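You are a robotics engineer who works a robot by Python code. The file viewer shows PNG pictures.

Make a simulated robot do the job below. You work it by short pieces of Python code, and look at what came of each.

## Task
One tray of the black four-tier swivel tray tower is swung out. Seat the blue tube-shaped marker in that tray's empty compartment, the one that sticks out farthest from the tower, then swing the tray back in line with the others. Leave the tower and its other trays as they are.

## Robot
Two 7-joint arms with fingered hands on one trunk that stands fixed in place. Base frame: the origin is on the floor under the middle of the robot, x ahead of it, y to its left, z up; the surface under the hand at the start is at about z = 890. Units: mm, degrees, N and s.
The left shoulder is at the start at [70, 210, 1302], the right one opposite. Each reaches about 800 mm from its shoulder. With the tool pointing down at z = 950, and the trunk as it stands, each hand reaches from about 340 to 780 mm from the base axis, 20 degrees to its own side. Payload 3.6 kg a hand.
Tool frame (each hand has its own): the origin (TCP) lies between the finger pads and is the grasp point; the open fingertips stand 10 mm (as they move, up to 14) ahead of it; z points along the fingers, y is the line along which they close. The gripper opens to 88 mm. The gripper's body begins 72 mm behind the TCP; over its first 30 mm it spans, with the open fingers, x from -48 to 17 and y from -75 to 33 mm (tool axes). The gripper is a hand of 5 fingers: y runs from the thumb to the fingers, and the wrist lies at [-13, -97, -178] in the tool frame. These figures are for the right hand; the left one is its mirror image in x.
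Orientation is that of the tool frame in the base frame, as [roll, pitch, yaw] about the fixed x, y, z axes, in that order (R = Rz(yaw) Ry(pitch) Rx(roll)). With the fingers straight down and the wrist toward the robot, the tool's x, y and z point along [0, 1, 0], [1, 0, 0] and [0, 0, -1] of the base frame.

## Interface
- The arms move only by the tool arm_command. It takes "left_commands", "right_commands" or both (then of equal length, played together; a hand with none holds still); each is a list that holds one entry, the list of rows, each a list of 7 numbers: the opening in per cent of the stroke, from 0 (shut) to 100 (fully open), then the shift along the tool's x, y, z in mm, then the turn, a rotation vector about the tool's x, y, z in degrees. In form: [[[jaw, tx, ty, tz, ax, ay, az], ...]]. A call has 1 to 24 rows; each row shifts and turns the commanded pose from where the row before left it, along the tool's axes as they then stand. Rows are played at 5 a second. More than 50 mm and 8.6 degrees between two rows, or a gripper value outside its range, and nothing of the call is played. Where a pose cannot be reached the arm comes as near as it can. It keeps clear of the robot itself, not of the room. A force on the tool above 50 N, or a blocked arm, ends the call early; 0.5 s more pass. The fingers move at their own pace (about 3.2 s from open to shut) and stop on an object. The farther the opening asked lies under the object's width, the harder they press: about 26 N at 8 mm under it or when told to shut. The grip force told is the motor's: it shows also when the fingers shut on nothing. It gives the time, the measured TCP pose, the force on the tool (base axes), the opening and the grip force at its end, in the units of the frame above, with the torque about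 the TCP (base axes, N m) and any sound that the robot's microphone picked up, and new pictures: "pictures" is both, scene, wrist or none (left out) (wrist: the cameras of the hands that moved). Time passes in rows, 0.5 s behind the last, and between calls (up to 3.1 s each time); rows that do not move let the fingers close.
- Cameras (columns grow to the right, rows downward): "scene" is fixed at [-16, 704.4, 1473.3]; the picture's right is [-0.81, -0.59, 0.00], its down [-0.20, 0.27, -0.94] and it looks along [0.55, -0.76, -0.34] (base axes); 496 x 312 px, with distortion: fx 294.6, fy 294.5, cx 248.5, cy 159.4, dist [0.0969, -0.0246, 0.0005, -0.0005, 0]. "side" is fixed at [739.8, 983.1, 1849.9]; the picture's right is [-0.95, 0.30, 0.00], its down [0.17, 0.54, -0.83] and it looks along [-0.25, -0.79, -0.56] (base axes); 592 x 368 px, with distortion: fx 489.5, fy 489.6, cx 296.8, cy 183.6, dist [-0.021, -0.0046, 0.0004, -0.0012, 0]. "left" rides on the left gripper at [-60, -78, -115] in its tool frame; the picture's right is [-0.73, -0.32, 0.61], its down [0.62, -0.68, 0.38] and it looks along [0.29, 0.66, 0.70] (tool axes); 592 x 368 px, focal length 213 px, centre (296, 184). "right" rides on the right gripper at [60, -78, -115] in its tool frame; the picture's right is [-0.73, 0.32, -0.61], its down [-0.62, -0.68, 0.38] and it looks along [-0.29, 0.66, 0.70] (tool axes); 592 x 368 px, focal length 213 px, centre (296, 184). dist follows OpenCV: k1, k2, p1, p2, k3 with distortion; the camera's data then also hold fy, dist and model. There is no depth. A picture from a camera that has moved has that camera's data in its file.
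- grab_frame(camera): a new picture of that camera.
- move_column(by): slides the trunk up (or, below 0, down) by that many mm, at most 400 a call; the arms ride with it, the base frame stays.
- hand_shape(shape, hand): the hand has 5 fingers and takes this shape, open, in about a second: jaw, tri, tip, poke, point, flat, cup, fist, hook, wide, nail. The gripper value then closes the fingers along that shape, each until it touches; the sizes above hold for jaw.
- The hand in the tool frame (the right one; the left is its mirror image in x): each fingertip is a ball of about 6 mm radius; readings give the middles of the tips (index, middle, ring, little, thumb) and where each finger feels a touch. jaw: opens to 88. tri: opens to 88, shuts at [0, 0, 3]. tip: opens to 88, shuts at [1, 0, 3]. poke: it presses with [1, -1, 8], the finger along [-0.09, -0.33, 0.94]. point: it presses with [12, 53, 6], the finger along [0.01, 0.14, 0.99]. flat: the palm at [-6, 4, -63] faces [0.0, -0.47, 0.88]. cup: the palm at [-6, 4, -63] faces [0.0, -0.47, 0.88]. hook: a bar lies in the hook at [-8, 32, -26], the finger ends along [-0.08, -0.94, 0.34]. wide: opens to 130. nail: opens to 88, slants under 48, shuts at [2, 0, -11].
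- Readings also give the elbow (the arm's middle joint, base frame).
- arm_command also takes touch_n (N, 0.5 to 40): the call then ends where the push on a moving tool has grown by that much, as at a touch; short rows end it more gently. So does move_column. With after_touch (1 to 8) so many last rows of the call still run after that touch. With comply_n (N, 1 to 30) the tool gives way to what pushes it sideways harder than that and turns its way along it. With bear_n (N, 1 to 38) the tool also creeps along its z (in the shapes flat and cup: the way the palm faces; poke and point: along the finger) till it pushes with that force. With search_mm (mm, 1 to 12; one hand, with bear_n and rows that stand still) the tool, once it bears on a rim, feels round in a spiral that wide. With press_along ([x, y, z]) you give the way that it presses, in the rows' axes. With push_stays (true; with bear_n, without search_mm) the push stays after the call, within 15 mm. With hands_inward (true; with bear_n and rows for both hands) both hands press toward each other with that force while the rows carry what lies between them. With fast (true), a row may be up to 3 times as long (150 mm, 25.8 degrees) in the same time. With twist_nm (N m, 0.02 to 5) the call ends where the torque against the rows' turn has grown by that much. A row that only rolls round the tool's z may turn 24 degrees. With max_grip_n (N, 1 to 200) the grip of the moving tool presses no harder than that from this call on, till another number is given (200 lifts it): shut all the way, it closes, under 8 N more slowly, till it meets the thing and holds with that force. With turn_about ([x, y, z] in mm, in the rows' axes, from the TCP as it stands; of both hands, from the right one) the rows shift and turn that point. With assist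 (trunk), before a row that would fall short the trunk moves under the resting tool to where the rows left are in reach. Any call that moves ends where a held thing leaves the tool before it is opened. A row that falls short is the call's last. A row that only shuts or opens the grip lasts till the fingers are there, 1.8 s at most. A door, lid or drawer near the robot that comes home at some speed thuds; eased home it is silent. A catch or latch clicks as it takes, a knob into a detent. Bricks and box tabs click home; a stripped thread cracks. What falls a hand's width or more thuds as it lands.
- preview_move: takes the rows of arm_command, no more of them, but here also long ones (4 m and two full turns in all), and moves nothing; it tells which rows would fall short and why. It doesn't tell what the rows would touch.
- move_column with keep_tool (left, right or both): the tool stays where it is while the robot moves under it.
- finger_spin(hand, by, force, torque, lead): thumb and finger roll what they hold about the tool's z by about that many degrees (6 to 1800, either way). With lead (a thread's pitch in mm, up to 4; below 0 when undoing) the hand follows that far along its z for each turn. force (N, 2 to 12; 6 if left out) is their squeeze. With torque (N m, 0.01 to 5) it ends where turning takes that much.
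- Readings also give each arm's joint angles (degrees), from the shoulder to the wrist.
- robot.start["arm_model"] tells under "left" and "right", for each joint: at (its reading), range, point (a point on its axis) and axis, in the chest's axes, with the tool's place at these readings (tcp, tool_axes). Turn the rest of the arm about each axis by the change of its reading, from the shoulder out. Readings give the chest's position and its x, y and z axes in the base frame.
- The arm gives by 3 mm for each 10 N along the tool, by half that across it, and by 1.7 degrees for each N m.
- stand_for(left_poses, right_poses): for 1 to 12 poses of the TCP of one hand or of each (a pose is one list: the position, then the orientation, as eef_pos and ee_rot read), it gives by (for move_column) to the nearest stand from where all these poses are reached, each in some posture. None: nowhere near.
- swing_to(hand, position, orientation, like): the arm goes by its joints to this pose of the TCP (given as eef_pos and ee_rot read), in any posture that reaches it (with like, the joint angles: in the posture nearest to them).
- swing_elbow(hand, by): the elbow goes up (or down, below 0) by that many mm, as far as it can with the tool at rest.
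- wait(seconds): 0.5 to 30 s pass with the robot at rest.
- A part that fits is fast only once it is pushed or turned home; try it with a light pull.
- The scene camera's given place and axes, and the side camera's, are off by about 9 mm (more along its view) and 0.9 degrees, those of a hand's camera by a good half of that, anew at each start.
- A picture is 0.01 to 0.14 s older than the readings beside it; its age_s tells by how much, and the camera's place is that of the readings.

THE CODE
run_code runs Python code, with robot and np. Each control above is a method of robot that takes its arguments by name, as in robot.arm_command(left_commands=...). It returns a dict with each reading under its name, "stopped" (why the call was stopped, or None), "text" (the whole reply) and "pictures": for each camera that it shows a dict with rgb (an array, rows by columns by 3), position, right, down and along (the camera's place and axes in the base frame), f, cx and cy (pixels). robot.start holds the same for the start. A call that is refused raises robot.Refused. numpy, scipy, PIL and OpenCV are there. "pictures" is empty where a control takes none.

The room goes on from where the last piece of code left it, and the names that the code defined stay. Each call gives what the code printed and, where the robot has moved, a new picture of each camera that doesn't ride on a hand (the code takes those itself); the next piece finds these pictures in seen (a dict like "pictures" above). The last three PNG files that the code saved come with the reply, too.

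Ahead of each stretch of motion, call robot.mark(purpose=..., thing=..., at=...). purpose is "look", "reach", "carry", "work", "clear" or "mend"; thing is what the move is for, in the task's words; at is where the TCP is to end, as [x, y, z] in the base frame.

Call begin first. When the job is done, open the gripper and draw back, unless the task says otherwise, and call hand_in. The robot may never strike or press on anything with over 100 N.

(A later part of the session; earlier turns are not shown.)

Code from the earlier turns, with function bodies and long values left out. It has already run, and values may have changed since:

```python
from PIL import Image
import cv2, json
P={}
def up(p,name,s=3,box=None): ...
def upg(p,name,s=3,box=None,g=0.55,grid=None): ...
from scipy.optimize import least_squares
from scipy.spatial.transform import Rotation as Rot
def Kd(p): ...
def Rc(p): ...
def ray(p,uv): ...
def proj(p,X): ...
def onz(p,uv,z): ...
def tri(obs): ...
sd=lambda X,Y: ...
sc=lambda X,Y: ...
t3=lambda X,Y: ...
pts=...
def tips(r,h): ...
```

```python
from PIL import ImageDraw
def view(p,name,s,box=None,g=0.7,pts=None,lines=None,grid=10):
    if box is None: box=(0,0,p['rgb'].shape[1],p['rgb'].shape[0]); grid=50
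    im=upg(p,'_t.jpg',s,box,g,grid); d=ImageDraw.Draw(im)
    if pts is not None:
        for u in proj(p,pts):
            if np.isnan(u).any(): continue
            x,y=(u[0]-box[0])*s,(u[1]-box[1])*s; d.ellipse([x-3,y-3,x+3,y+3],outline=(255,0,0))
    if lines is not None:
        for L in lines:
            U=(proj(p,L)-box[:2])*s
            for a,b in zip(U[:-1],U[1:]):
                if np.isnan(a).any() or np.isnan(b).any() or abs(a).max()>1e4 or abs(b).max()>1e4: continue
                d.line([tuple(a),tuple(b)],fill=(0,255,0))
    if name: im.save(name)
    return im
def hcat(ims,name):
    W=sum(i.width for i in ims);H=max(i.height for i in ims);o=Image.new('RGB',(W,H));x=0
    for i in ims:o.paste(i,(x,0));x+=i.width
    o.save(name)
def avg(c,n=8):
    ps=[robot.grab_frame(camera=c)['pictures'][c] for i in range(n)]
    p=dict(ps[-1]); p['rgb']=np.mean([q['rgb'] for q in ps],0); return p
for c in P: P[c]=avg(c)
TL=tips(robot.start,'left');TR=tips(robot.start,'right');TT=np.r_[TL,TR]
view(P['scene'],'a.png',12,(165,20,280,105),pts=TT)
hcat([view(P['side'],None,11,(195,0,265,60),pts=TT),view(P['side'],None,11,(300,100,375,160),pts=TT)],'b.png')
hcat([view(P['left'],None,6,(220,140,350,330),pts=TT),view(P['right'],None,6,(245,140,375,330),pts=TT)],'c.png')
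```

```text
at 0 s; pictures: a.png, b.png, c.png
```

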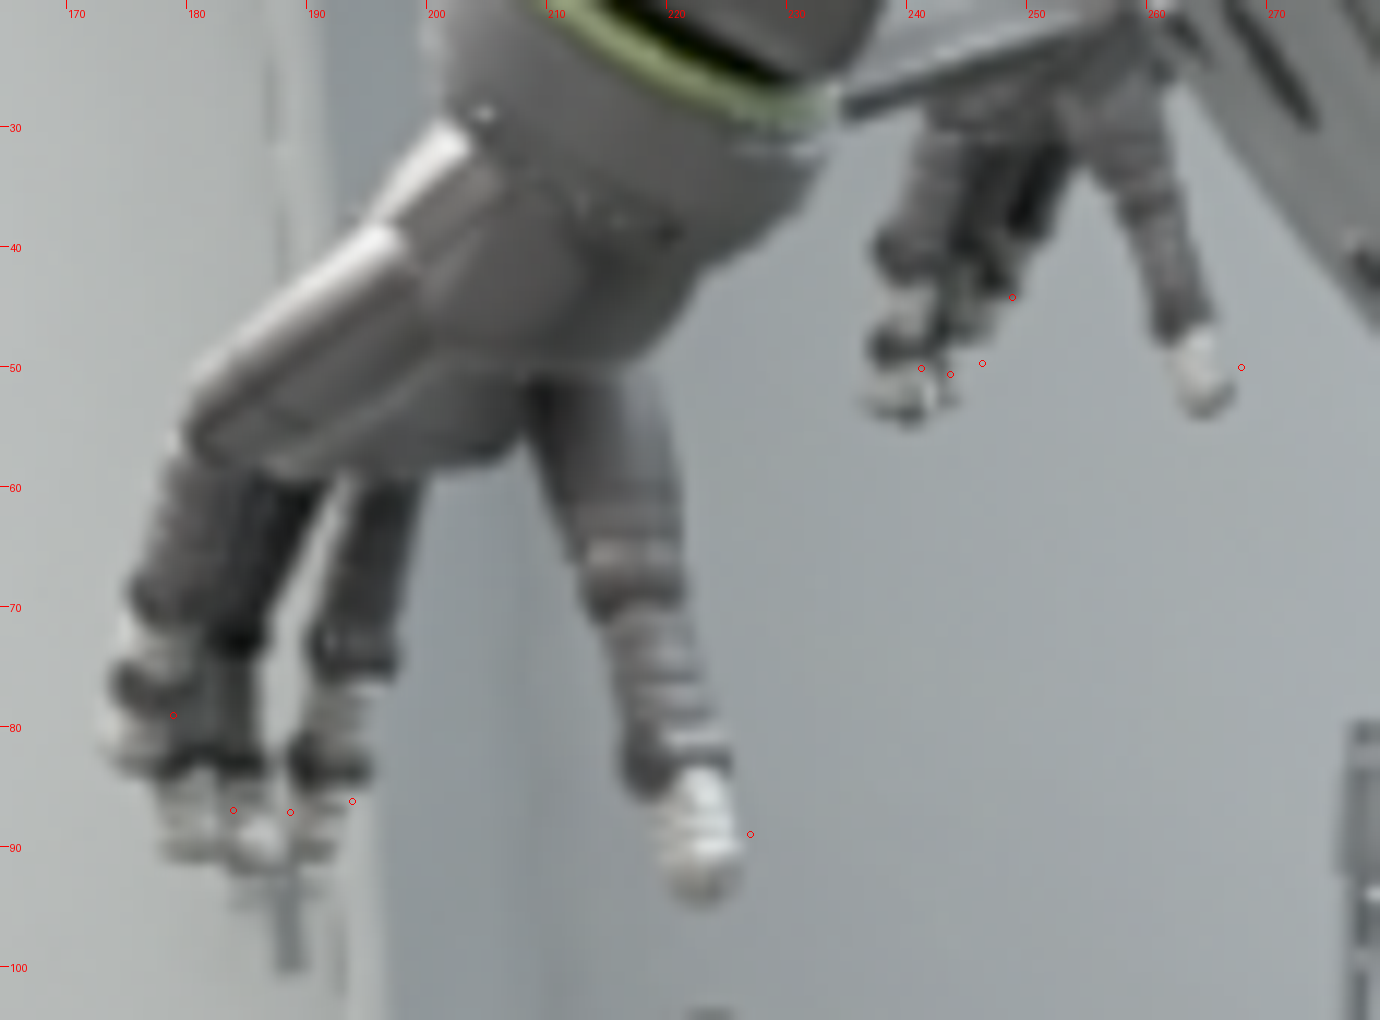

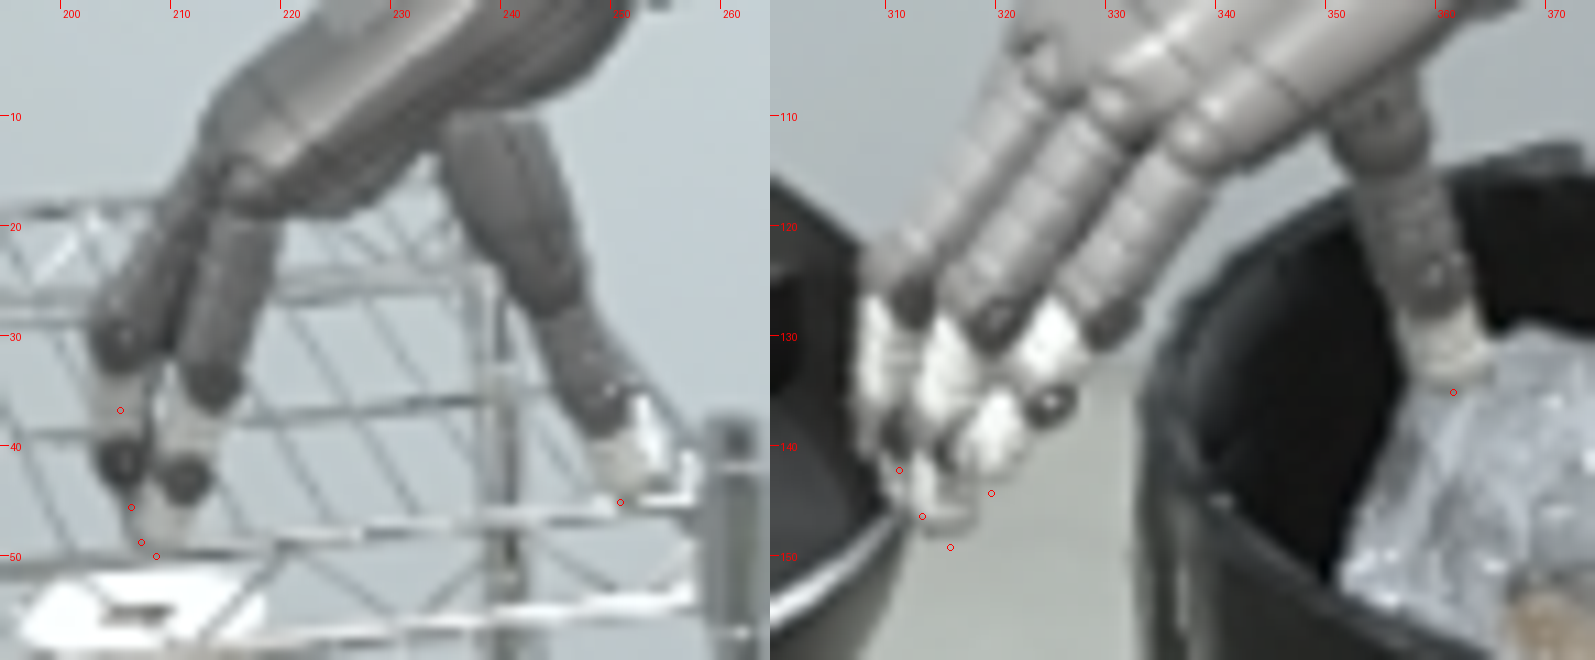

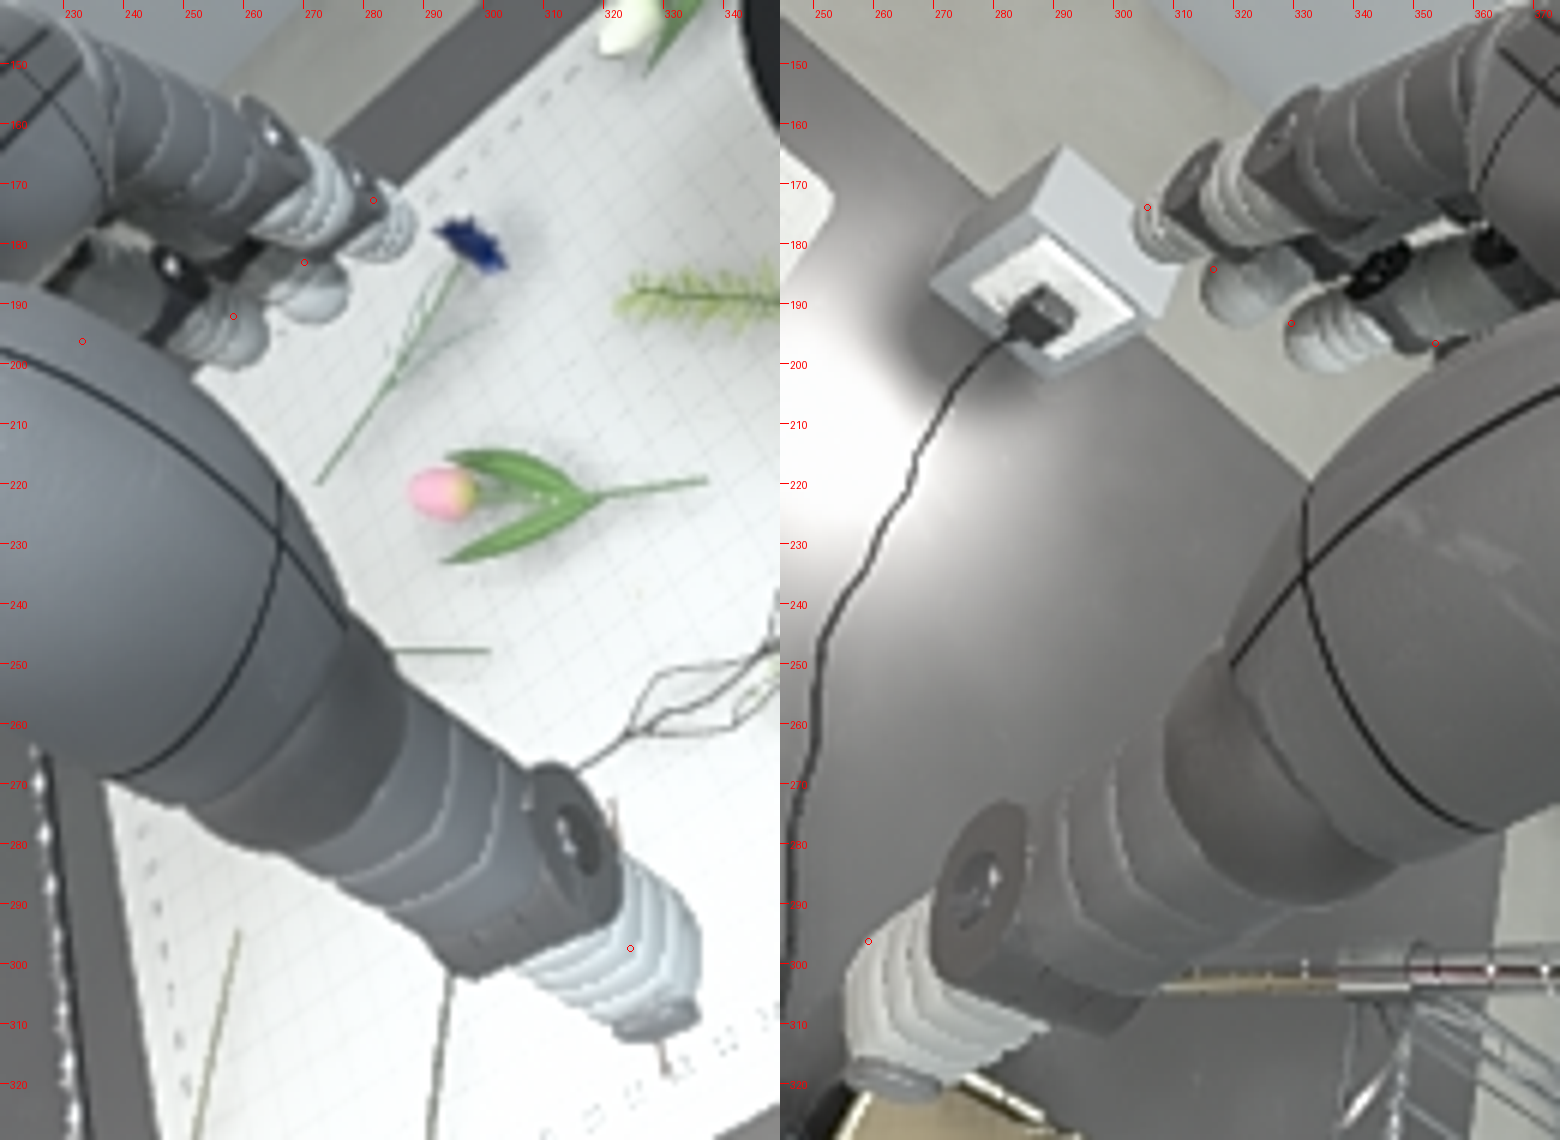

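```python
fa=lambda X,Y:(165+X/12,20+Y/12); fb1=lambda X,Y:(195+X/11,Y/11); fb2=lambda X,Y:(300+(X-770)/11,100+Y/11)
fl=lambda X,Y:(220+X/6,140+Y/6); fr=lambda X,Y:(245+(X-780)/6,140+Y/6)
known=[('scene',TL[4],fa(702,872),.7),('scene',TL[0],fa(312,838),.7),('scene',TL[1],fa(252,848),.7),('scene',TL[2],fa(192,838),.7),('scene',TR[4],fa(1205,394),.7),('scene',TR[0],fa(882,398),.7),('scene',TR[1],fa(910,404),.7),
('side',TR[4],fb1(630,470),1),('side',TR[0],fb1(160,522),1),('side',TL[4],fb2(1452,352),1),('side',TL[2],fb2(945,508),1),('side',TL[3],fb2(988,455),1),
('left',TL[0],fl(383,230),1.5),('left',TL[1],fl(315,292),1.5),('left',TL[2],fl(236,335),1.5),('left',TL[4],fl(648,980),3),
('right',TR[0],fr(1168,230),1.5),('right',TR[1],fr(1235,292),1.5),('right',TR[2],fr(1320,338),1.5),('right',TR[4],fr(898,1030),3)]
rims={('side',0):[(322,265),(345,200),(400,150),(480,110),(560,90),(660,84),(760,95),(860,128),(940,175),(975,385),(930,425),(860,457),(780,474),(700,478),(560,462),(440,414),(357,343)],
('side',1):[(107,790),(130,715),(190,640),(260,580),(400,525),(880,600),(899,665),(873,748),(803,830),(723,880),(622,920),(500,951),(380,958),(260,941),(168,898),(118,842)],
('side',2):[(890,605),(950,650),(990,720),(1000,780),(978,863),(923,928),(842,967),(740,988)],
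('side',3):[(975,915),(995,990),(977,1082),(902,1168),(800,1208),(700,1216),(560,1188),(458,1117)],
('scene',0):[(428,212),(470,175),(560,148),(700,130),(950,135),(1030,152),(1078,185),(1040,218),(900,255),(780,272),(620,275),(500,260),(445,238)],
('scene',1):[(77,490),(130,447),(230,412),(360,390),(500,383),(680,398),(770,425),(818,470),(770,520),(650,555),(500,575),(350,574),(200,557),(110,525)],
('scene',2):[(453,725),(800,568),(900,575),(1000,605),(1062,670),(1020,750),(920,800),(800,828),(650,830),(520,800)],
('scene',3):[(467,950),(1045,890),(1020,980),(920,1050),(800,1082),(620,1075),(520,1030)],
('left',0):[(1187,290),(1215,205),(1275,120),(1340,55),(1197,362),(1257,425),(1350,461),(1480,476),(1620,464),(1770,436)],
('left',1):[(1190,245),(1120,285),(1060,340),(1030,420),(1047,487),(1118,545),(1220,574),(1320,582),(1420,569)],
('left',2):[(1298,597),(1350,635),(1460,663),(1600,661),(1700,638),(1770,608)],
('right',0):[(0,478),(150,461),(300,472),(450,515),(560,577),(640,660),(690,760),(701,850),(680,960),(630,1055),(590,1100)],
('right',1):[(0,392),(100,352),(230,333),(350,355),(450,410),(510,480),(535,550)]}
cv={'side':sd,'scene':sc,'left':t3,'right':t3}
rims={k:np.array([cv[k[0]](*q) for q in v]) for k,v in rims.items()}
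def adj(p,d):
    q=dict(p); R=Rc(p); q['position']=np.array(p['position'])+R.T@d[:3]
    R2=Rot.from_rotvec(np.radians(d[3:6])).as_matrix().T@R
    q['right'],q['down'],q['along']=R2; return q
def circ(c,r,n=360):
    a=np.linspace(0,2*np.pi,n+1); return np.c_[c[0]+r*np.cos(a),c[1]+r*np.sin(a),np.full(n+1,c[2])]
def curve_d(p,L,U):
    Q=proj(p,L); Q=np.nan_to_num(Q,nan=1e5); A=Q[:-1];B=Q[1:];AB=B-A;n2=(AB**2).sum(1)+1e-9
    D=U[:,None]-A[None]; t=np.clip((D*AB).sum(2)/n2,0,1); E=D-t[...,None]*AB; d=np.linalg.norm(E,axis=2); i=d.argmin(1); j=np.arange(len(U))
    return d[j,i]*np.sign(AB[i,0]*E[j,i,1]-AB[i,1]*E[j,i,0])
cams=['scene','side','left','right']; names=list(pts)
X0=np.array([tri([(P[c],uv) for c,uv in pts[k].items()])[0] for k in names])
def unpack(x):
    D={c:x[6*i:6*i+6] for i,c in enumerate(cams)}; C=x[24:36].reshape(4,3); r=x[36]; X=x[37:].reshape(-1,3); return D,C,r,X
def res(x):
    D,C,r,X=unpack(x); Q={c:adj(P[c],D[c]) for c in cams}; o=[]
    for c in cams:
        k=1 if c in('scene','side') else .55
        o+=list(D[c]/(k*np.array([5,5,8,.55,.55,.55])))
    for c,T,uv,s in known:o+=list((proj(Q[c],T)[0]-uv)/s)
    for k,Xk in zip(names,X):
        for c,uv in pts[k].items(): o+=list((proj(Q[c],Xk)[0]-uv)/.7)
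    for (c,i),U in rims.items(): o+=list(curve_d(Q[c],circ(C[i],r),U)/.7)
    return np.array(o)
x0=np.r_[np.zeros(24),[500,-50,1280,540,40,1180,500,-50,1080,500,-50,980],125,X0.ravel()]
S=least_squares(res,x0,loss='soft_l1',x_scale='jac'); D,C,r,X=unpack(S.x)
np.set_printoptions(suppress=True,precision=2,linewidth=150)
print(S.cost,np.sqrt((S.fun**2).mean()));print(D);print(C,r)
for k,Xk in zip(names,X):print(k,Xk)
Q={c:adj(P[c],D[c]) for c in cams}
Ls=[circ(c,r) for c in C]
hcat([view(Q['side'],None,5,(170,95,330,345),lines=Ls,pts=X),view(Q['scene'],None,6,(155,95,300,290),lines=Ls,pts=X)],'a.png')
view(Q['left'],'b.png',5,(330,0,592,290),lines=Ls,pts=X);view(Q['right'],'c.png',5,(0,90,280,368),lines=Ls,pts=X)
for c in C: v=c[:2]-X[0,:2]; print(np.linalg.norm(v),np.degrees(np.arctan2(v[1],v[0])))
```

```text
400.5018037714163 3.1987940971624873
{'scene': array([ 8.22,  2.11, -6.51,  0.42, -0.1 ,  0.63]), 'side': array([  3.18,   3.65, -13.42,  -0.11,  -0.35,   0.66]), 'left': array([  0.05,   0.39, -12.87,   1.39,  -0.07,  -0.09]), 'right': array([-5.35, -1.73, 17.29,  0.09,  1.  ,  0.87])}
[[ 500.34  -38.11 1286.34]
 [ 591.85   53.14 1181.47]
 [ 522.93  -22.5  1081.48]
 [ 520.49  -40.35  964.14]] 135.55915220369408
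knob [ 640.06  -68.75 1307.49]
mk_black [535.81 251.4  895.94]
mk_blue [447.96 194.79 895.7 ]
tulipY1 [868.22 -98.48 908.96]
tulipY2 [933.3    3.67 911.69]
corn1 [888.2  103.32 923.08]
tulipW [1011.12  224.1   907.44]
corn2 [940.11 396.19 918.64]
pink [798.15 497.84 906.89]
stemA [700.65 183.47 891.75]
stemP [700.92 345.97 890.52]
divtop_post [ 609.65  -70.86 1281.82]
twig1 [595.3  123.58 888.69]
twig2 [562.8  212.41 888.27]
matcorner [1056.63 -177.4   891.93]
143.0358427272026 167.63128077188358
131.07498961621096 111.57678605101184
125.93047335294895 158.4507169093434
122.89714937326363 166.63825984671854
at 0 s; pictures: a.png, b.png, c.png
```

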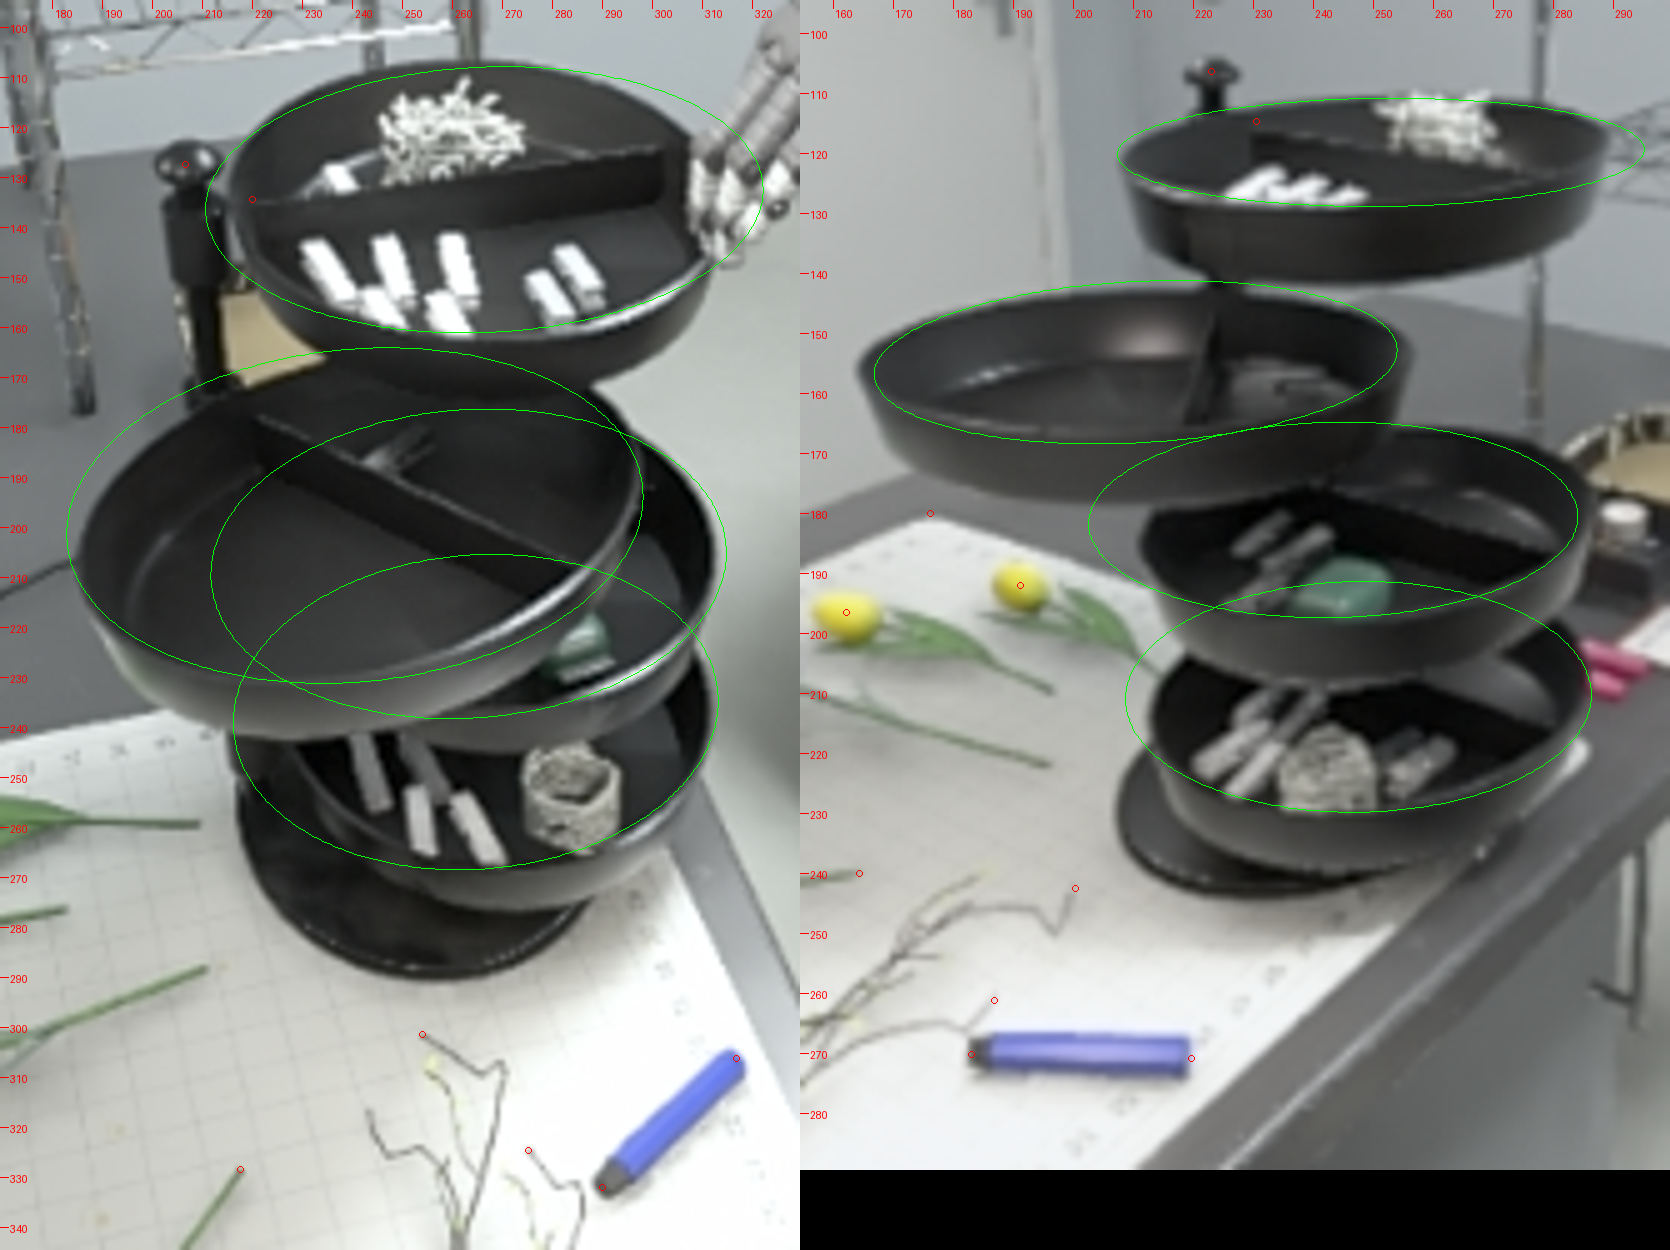

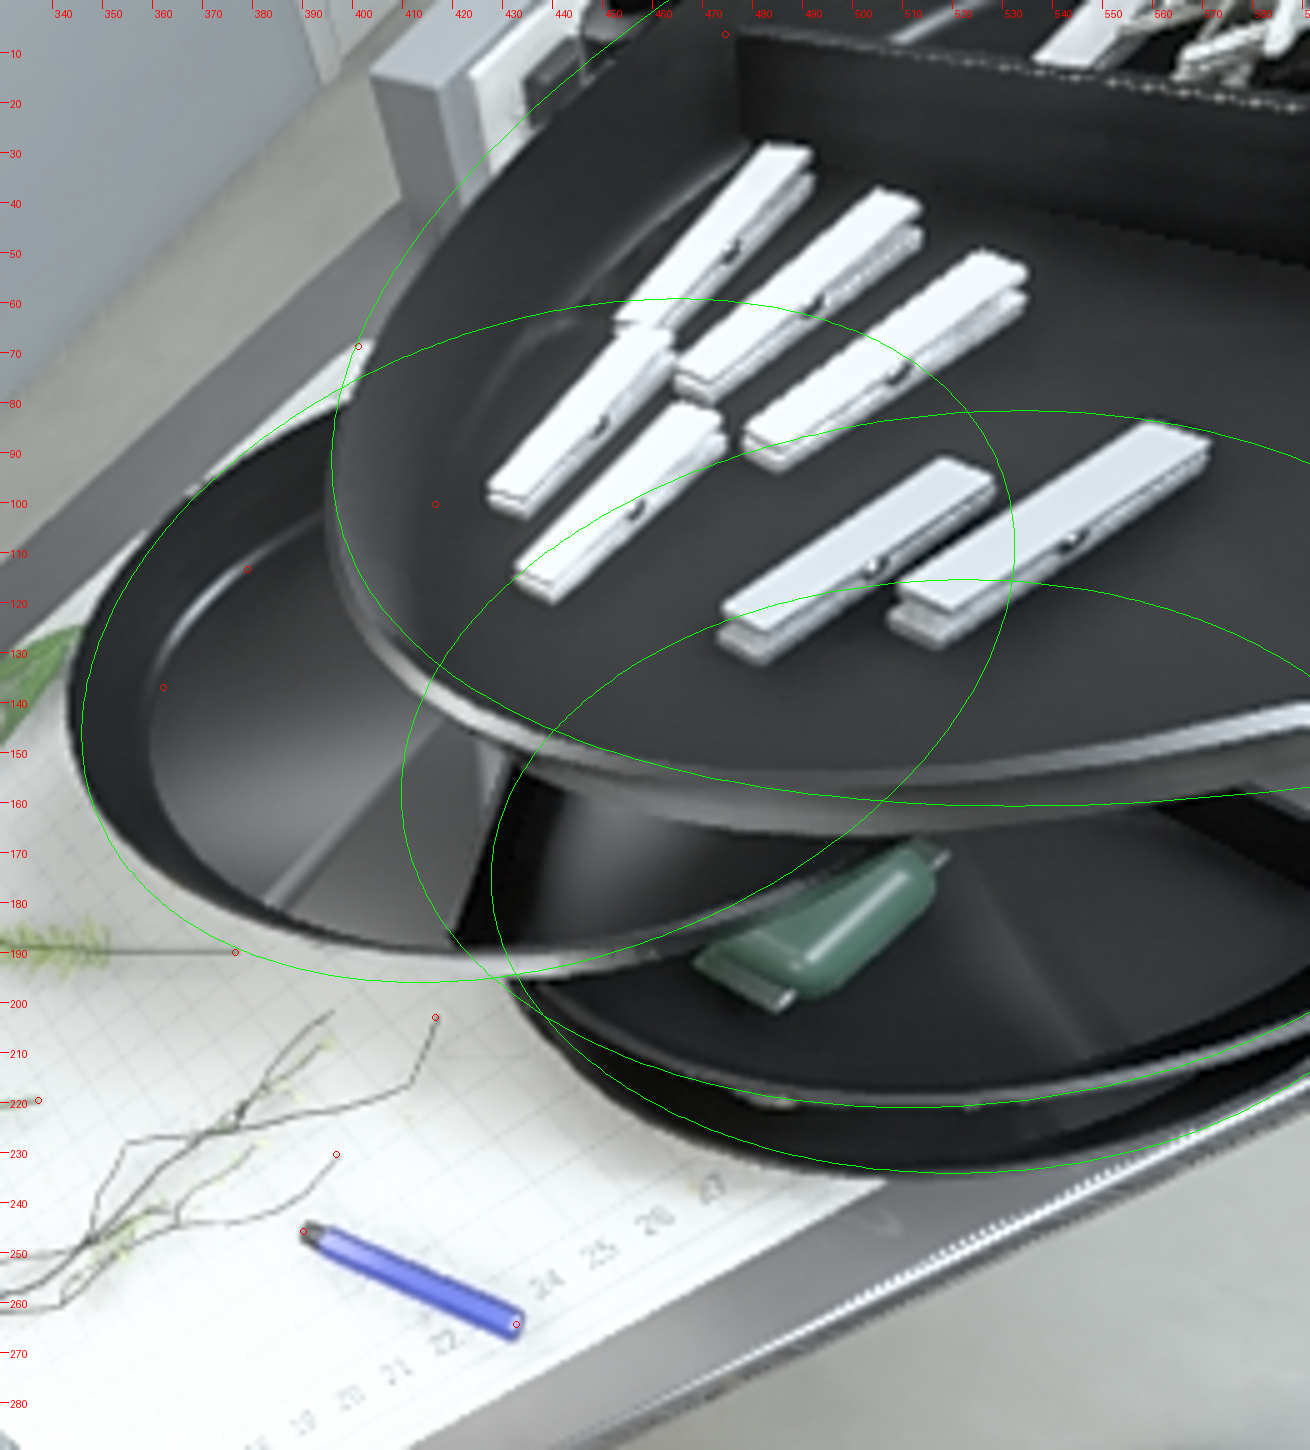

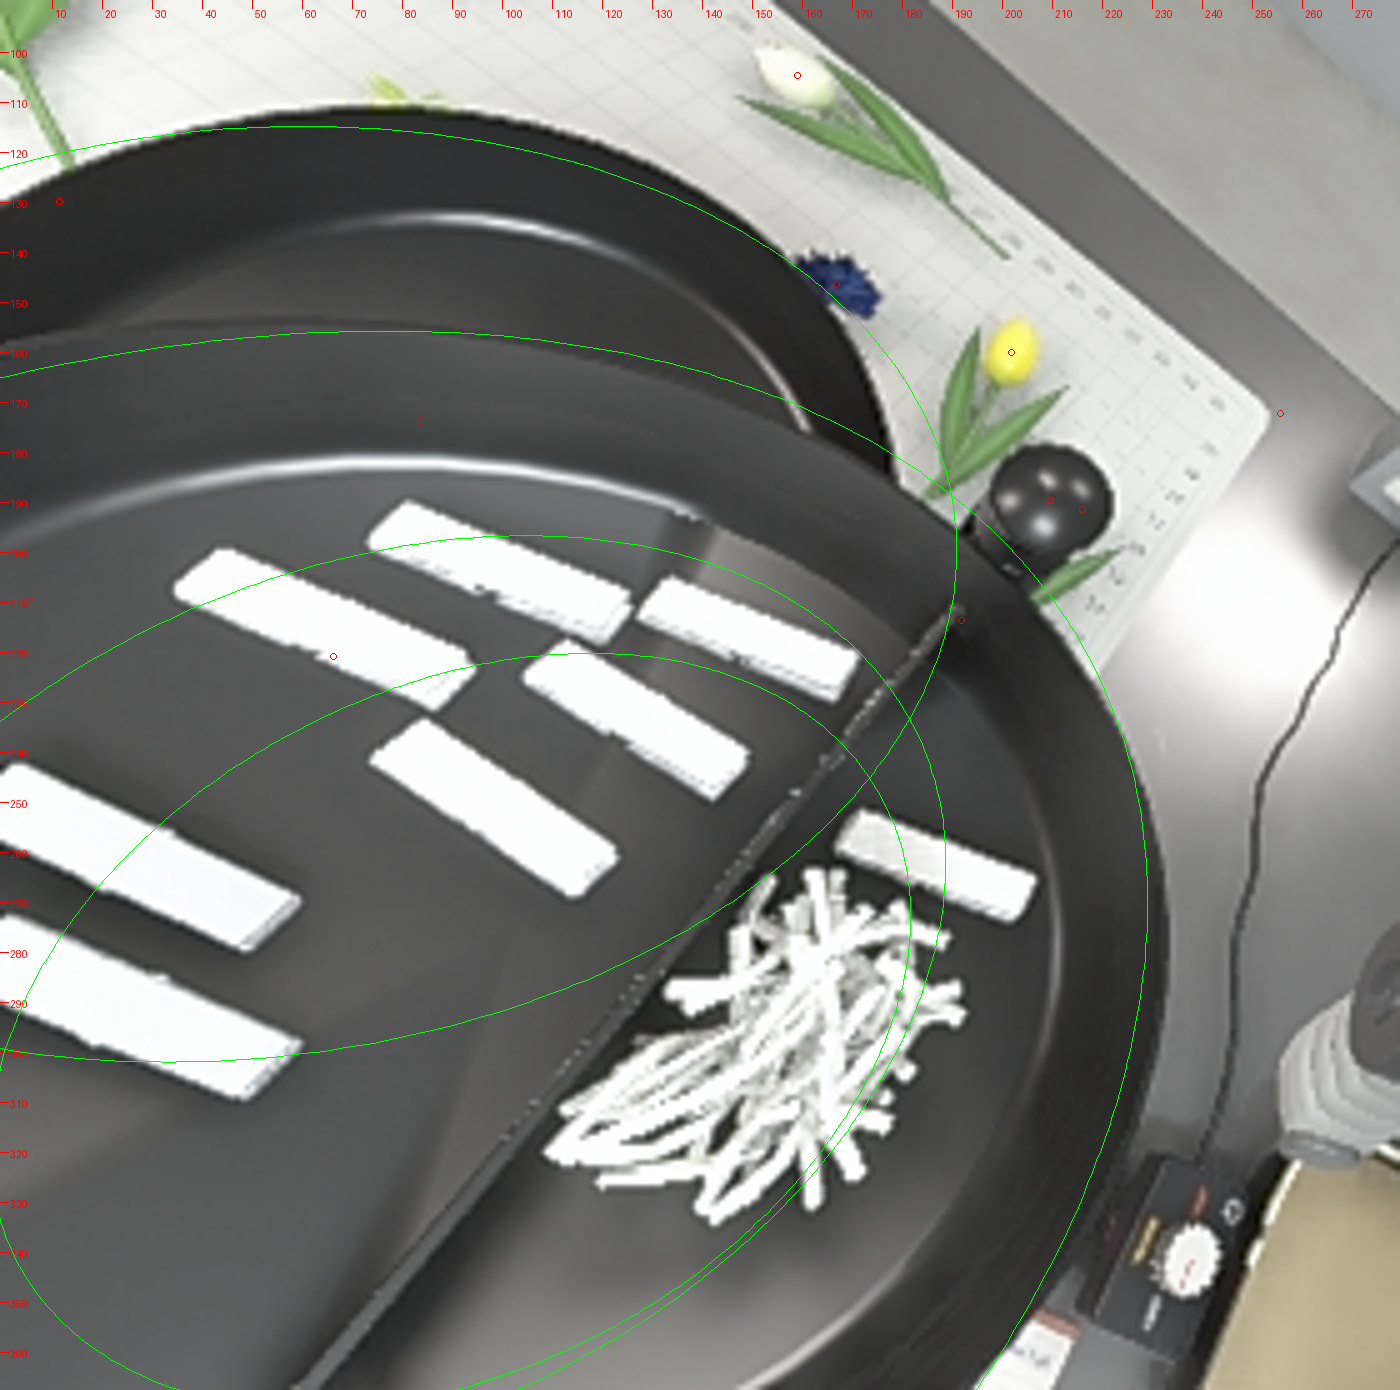

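```python
def tray_pt(post,ang,u,v,z):
    c,s=np.cos(np.radians(ang)),np.sin(np.radians(ang)); u=np.asarray(u,float);v=np.asarray(v,float)
    return np.stack([post[0]+c*u-s*v,post[1]+s*u+c*v,np.broadcast_to(z,u.shape)],-1)
def ell(post,ang,d,a,b,z,n=360,e=2):
    t=np.linspace(0,2*np.pi,n+1); f=lambda x:np.sign(x)*abs(x)**(2/e)
    return tray_pt(post,ang,d+a*f(np.cos(t)),b*f(np.sin(t)),z)
def unpack(x):
    D={c:x[6*i:6*i+6] for i,c in enumerate(cams)}; return D,x[24:28],x[28:32],x[32:36],x[36:].reshape(-1,3)
def res(x):
    D,A,Z,(d,a,b,e),X=unpack(x); Q={c:adj(P[c],D[c]) for c in cams}; o=[]
    for c in cams:
        k=1 if c in('scene','side') else .55
        o+=list(D[c]/(k*np.array([5,5,8,.55,.55,.55])))
    for c,T,uv,s in known:o+=list((proj(Q[c],T)[0]-uv)/s)
    for k,Xk in zip(names,X):
        for c,uv in pts[k].items(): o+=list((proj(Q[c],Xk)[0]-uv)/.7)
    for (c,i),U in rims.items(): o+=list(curve_d(Q[c],ell(X[0],A[i],d,a,b,Z[i],e=e),U)/.7)
    return np.array(o)
x0=np.r_[np.zeros(24),[168,115,168,168],[1285,1180,1080,980],[135,118,140,2],X0.ravel()]
S=least_squares(res,x0,loss='soft_l1',x_scale='jac'); D,A,Z,(d,a,b,e),X=unpack(S.x)
print(S.cost,np.sqrt((S.fun**2).mean()));print(D);print(A,Z,d,a,b,e)
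for k,Xk in zip(names,X):print(k,Xk)
Q={c:adj(P[c],D[c]) for c in cams}
Ls=[ell(X[0],A[i],d,a,b,Z[i],e=e) for i in range(4)]
hcat([view(Q['side'],None,5,(170,95,330,345),lines=Ls,pts=X),view(Q['scene'],None,6,(155,95,300,290),lines=Ls,pts=X)],'a.png')
hcat([view(Q['left'],None,3,(330,0,592,290),lines=Ls,pts=X),view(Q['right'],None,3,(0,90,280,368),lines=Ls,pts=X)],'b.png')
```

```text
142.01180941803838 1.407541008159423
{'scene': array([ 10.84,  -0.71, -14.51,   0.06,  -0.13,   0.23]), 'side': array([-1.23,  3.34, -9.14, -0.21,  0.1 , -0.17]), 'left': array([-0.28, -6.01, -9.35, -0.2 , -0.01,  0.06]), 'right': array([-4.61, -3.18,  3.45, -0.03,  0.37,  0.15])}
[171.02 114.17 166.91 173.14] [1284.38 1182.97 1075.99  962.44] 136.26687405428677 118.46988920012141 144.13619775697967 2.048291832104248
knob [ 636.56  -58.04 1305.88]
mk_black [526.59 256.85 896.54]
mk_blue [439.72 199.66 896.51]
tulipY1 [857.86 -88.94 905.78]
tulipY2 [922.21  13.1  908.33]
corn1 [876.5  113.02 921.36]
tulipW [993.88 235.41 906.71]
corn2 [920.38 406.33 920.48]
pink [783.44 505.62 907.17]
stemA [690.35 191.07 891.7 ]
stemP [688.67 353.51 890.5 ]
divtop_post [ 606.7   -63.53 1277.51]
twig1 [586.17 130.88 889.41]
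twig2 [553.48 218.44 888.8 ]
matcorner [1044.48 -165.15  887.53]
at 0 s; pictures: a.png, b.png
```

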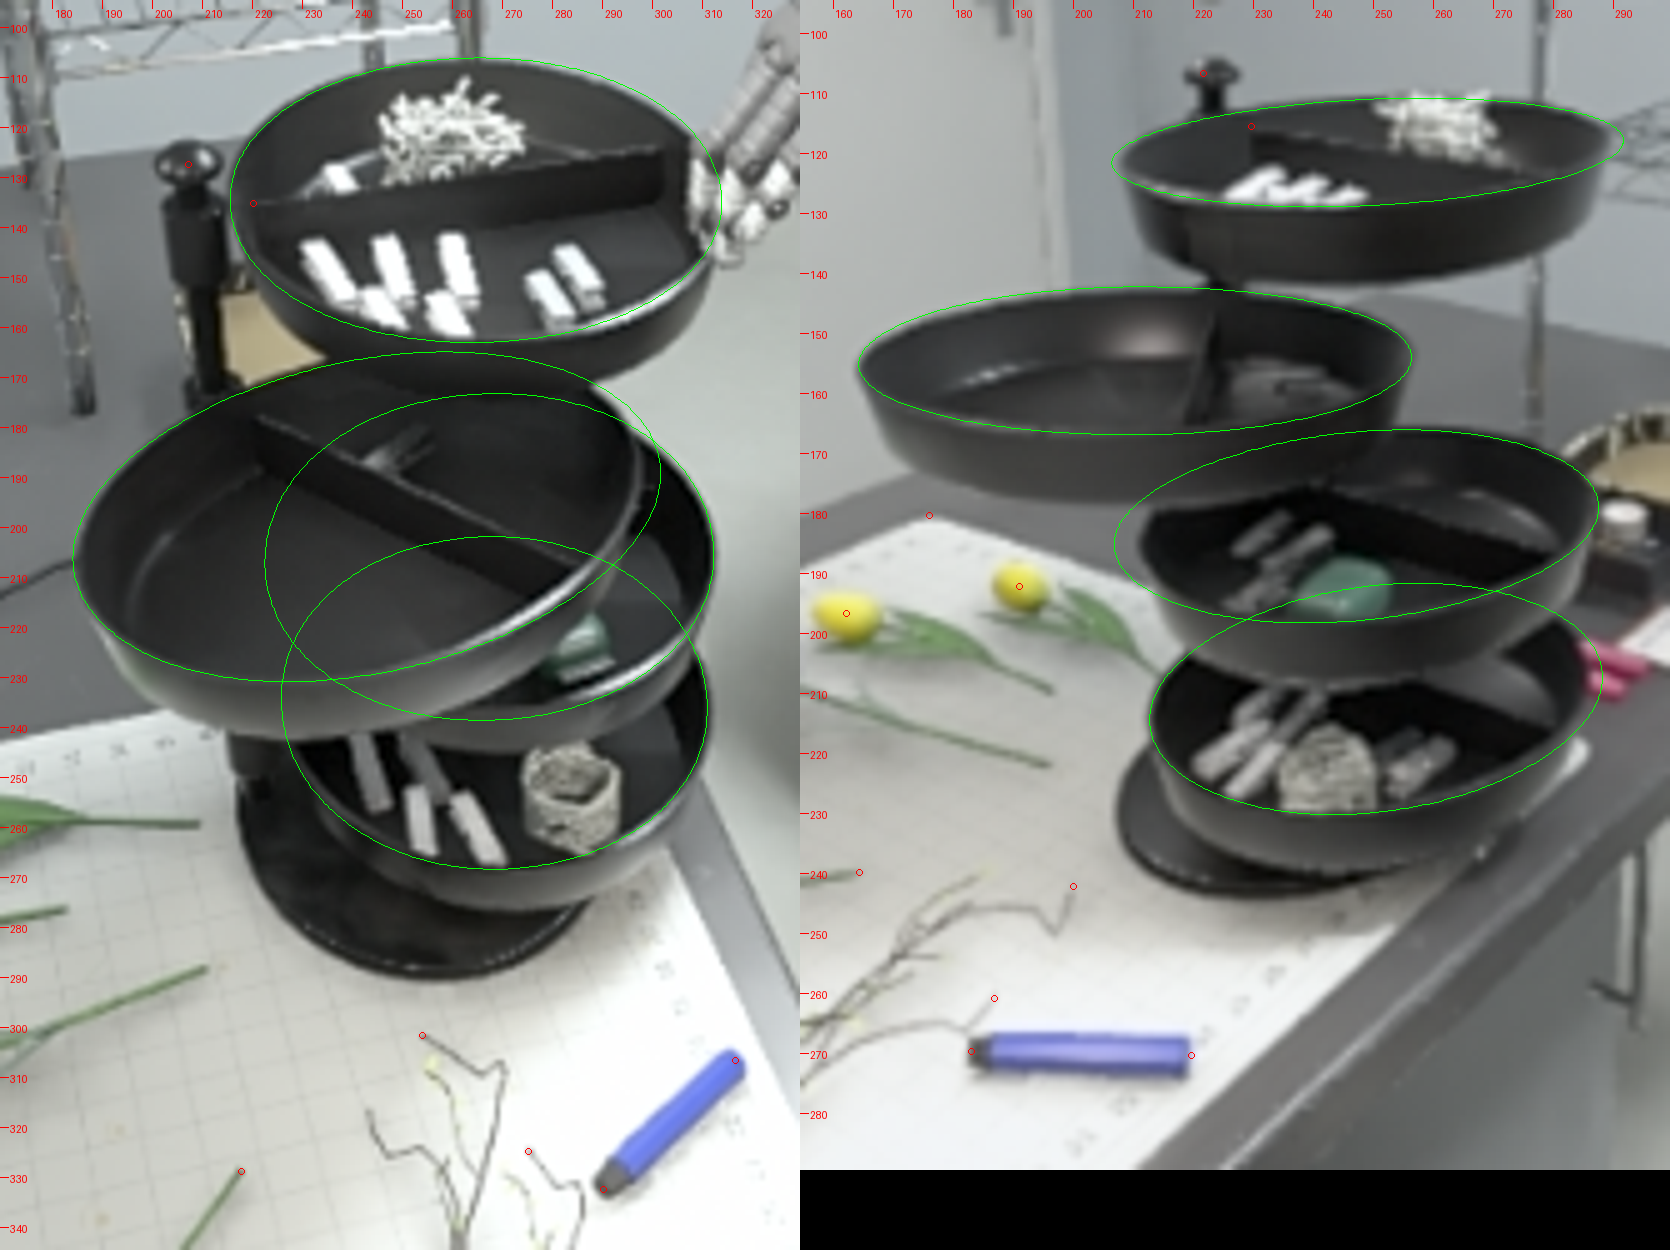

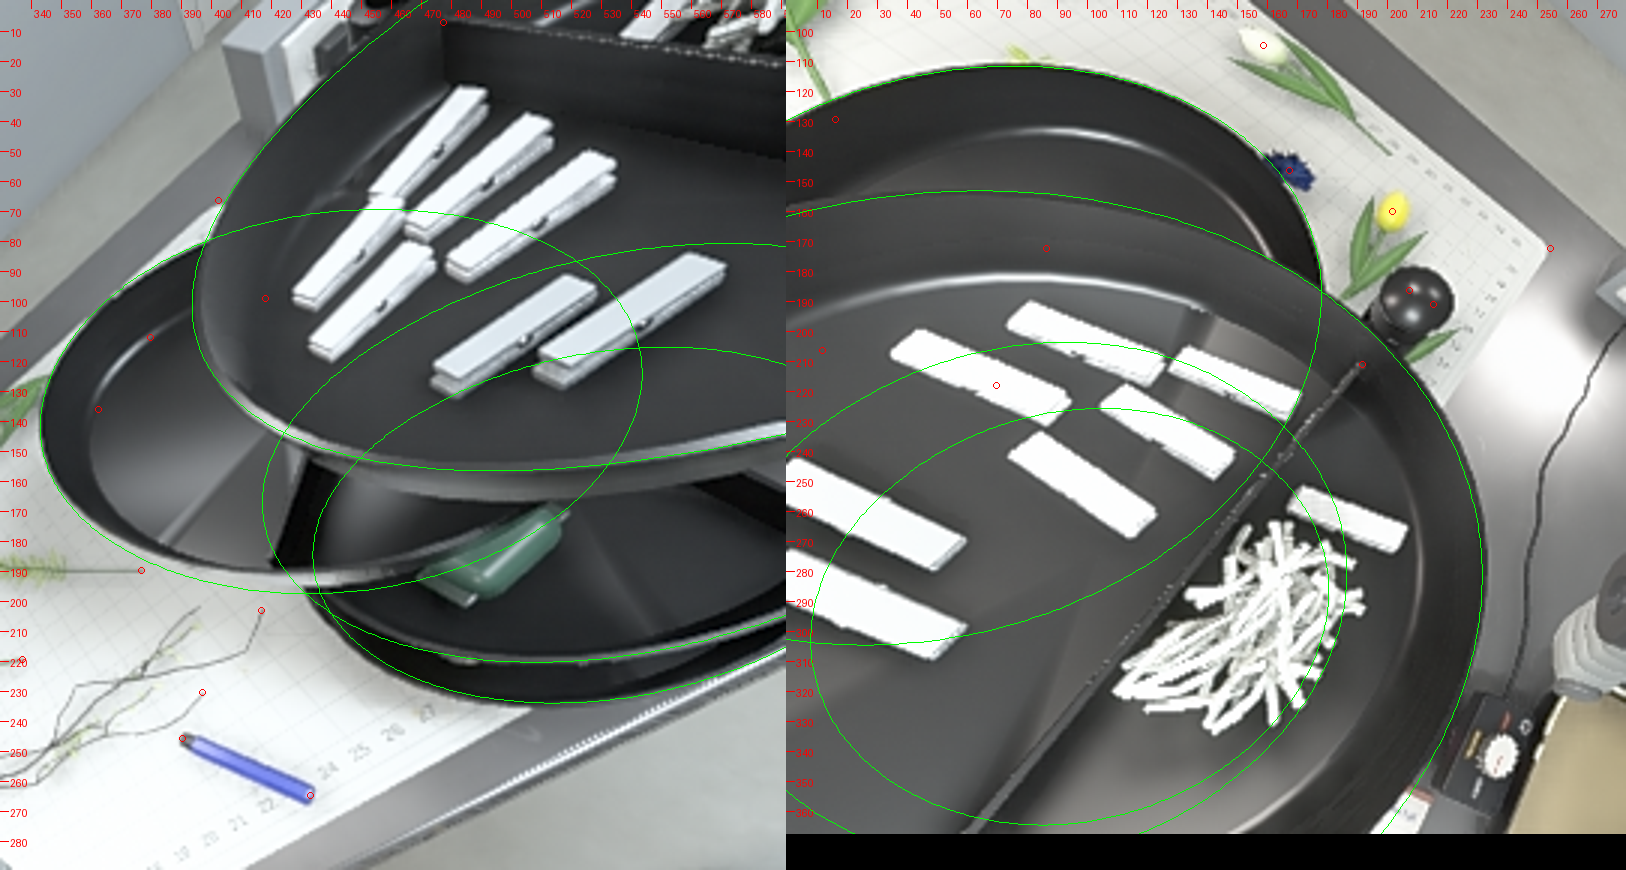

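```python
def unpack(x):
    D={c:x[6*i:6*i+6] for i,c in enumerate(cams)}; return D,x[24:48].reshape(4,6),x[48:].reshape(-1,3)
def fell(t): return ell(t[:2],t[3],0,t[4],t[5],t[2])
def res(x):
    D,T,X=unpack(x); Q={c:adj(P[c],D[c]) for c in cams}; o=[]
    for c in cams:
        k=1 if c in('scene','side') else .55
        o+=list(D[c]/(k*np.array([5,5,8,.55,.55,.55])))
    for c,K_,uv,s in known:o+=list((proj(Q[c],K_)[0]-uv)/s)
    for k,Xk in zip(names,X):
        for c,uv in pts[k].items(): o+=list((proj(Q[c],Xk)[0]-uv)/.7)
    for (c,i),U in rims.items(): o+=list(curve_d(Q[c],fell(T[i]),U)/.7)
    return np.array(o)
x0=np.r_[np.zeros(24),[500,-40,1285,170,118,140, 580,60,1183,115,118,140, 500,-40,1080,170,118,140, 500,-40,980,170,118,140],X0.ravel()]
S=least_squares(res,x0,loss='soft_l1',x_scale='jac'); D,T,X=unpack(S.x)
print(S.cost,np.sqrt((S.fun**2).mean()));print(D);print(T)
for k,Xk in zip(names,X):print(k,Xk)
Q={c:adj(P[c],D[c]) for c in cams}
Ls=[fell(t) for t in T]
for c in T: v=c[:2]-X[0,:2]; print(np.linalg.norm(v),np.degrees(np.arctan2(v[1],v[0])))
hcat([view(Q['side'],None,5,(170,95,330,345),lines=Ls,pts=X),view(Q['scene'],None,6,(155,95,300,290),lines=Ls,pts=X)],'a.png')
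hcat([view(Q['left'],None,3,(330,0,592,290),lines=Ls,pts=X),view(Q['right'],None,3,(0,90,280,368),lines=Ls,pts=X)],'b.png')
```

```text
52.169625699781996 0.7131779542425387
{'scene': array([ 9.51, -1.65, -9.15,  0.12, -0.06,  0.12]), 'side': array([-2.17,  8.01, -5.56,  0.11,  0.17, -0.3 ]), 'left': array([-1.11, -4.32, -6.1 ,  0.01,  0.22,  0.13]), 'right': array([-3.77, -3.17,  5.41, -0.05,  0.19,  0.08])}
[[ 502.51  -34.89 1286.97  180.07  117.68  145.18]
 [ 581.54   63.   1182.87  123.19  118.09  143.85]
 [ 495.01  -26.26 1082.23  175.6   109.42  143.58]
 [ 499.82  -31.62  968.88  178.98  117.01  137.72]]
knob [ 635.57  -63.74 1304.95]
mk_black [525.44 255.85 900.79]
mk_blue [439.27 199.53 901.56]
tulipY1 [854.48 -88.12 909.49]
tulipY2 [918.58  13.11 911.22]
corn1 [873.24 112.39 923.94]
tulipW [989.28 233.45 909.94]
corn2 [916.39 403.4  923.64]
pink [782.63 501.48 908.68]
stemA [687.94 190.13 895.19]
stemP [687.37 350.67 893.36]
divtop_post [ 606.98  -63.4  1276.79]
twig1 [584.33 130.8  893.89]
twig2 [552.03 217.71 893.17]
matcorner [1039.99 -163.83  891.01]
136.1503856757473 167.77018719563608
137.77458703014213 113.08649485342981
145.47121595762707 165.07156052854182
139.49577680088498 166.6885050352518
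at 0 s; pictures: a.png, b.png
```

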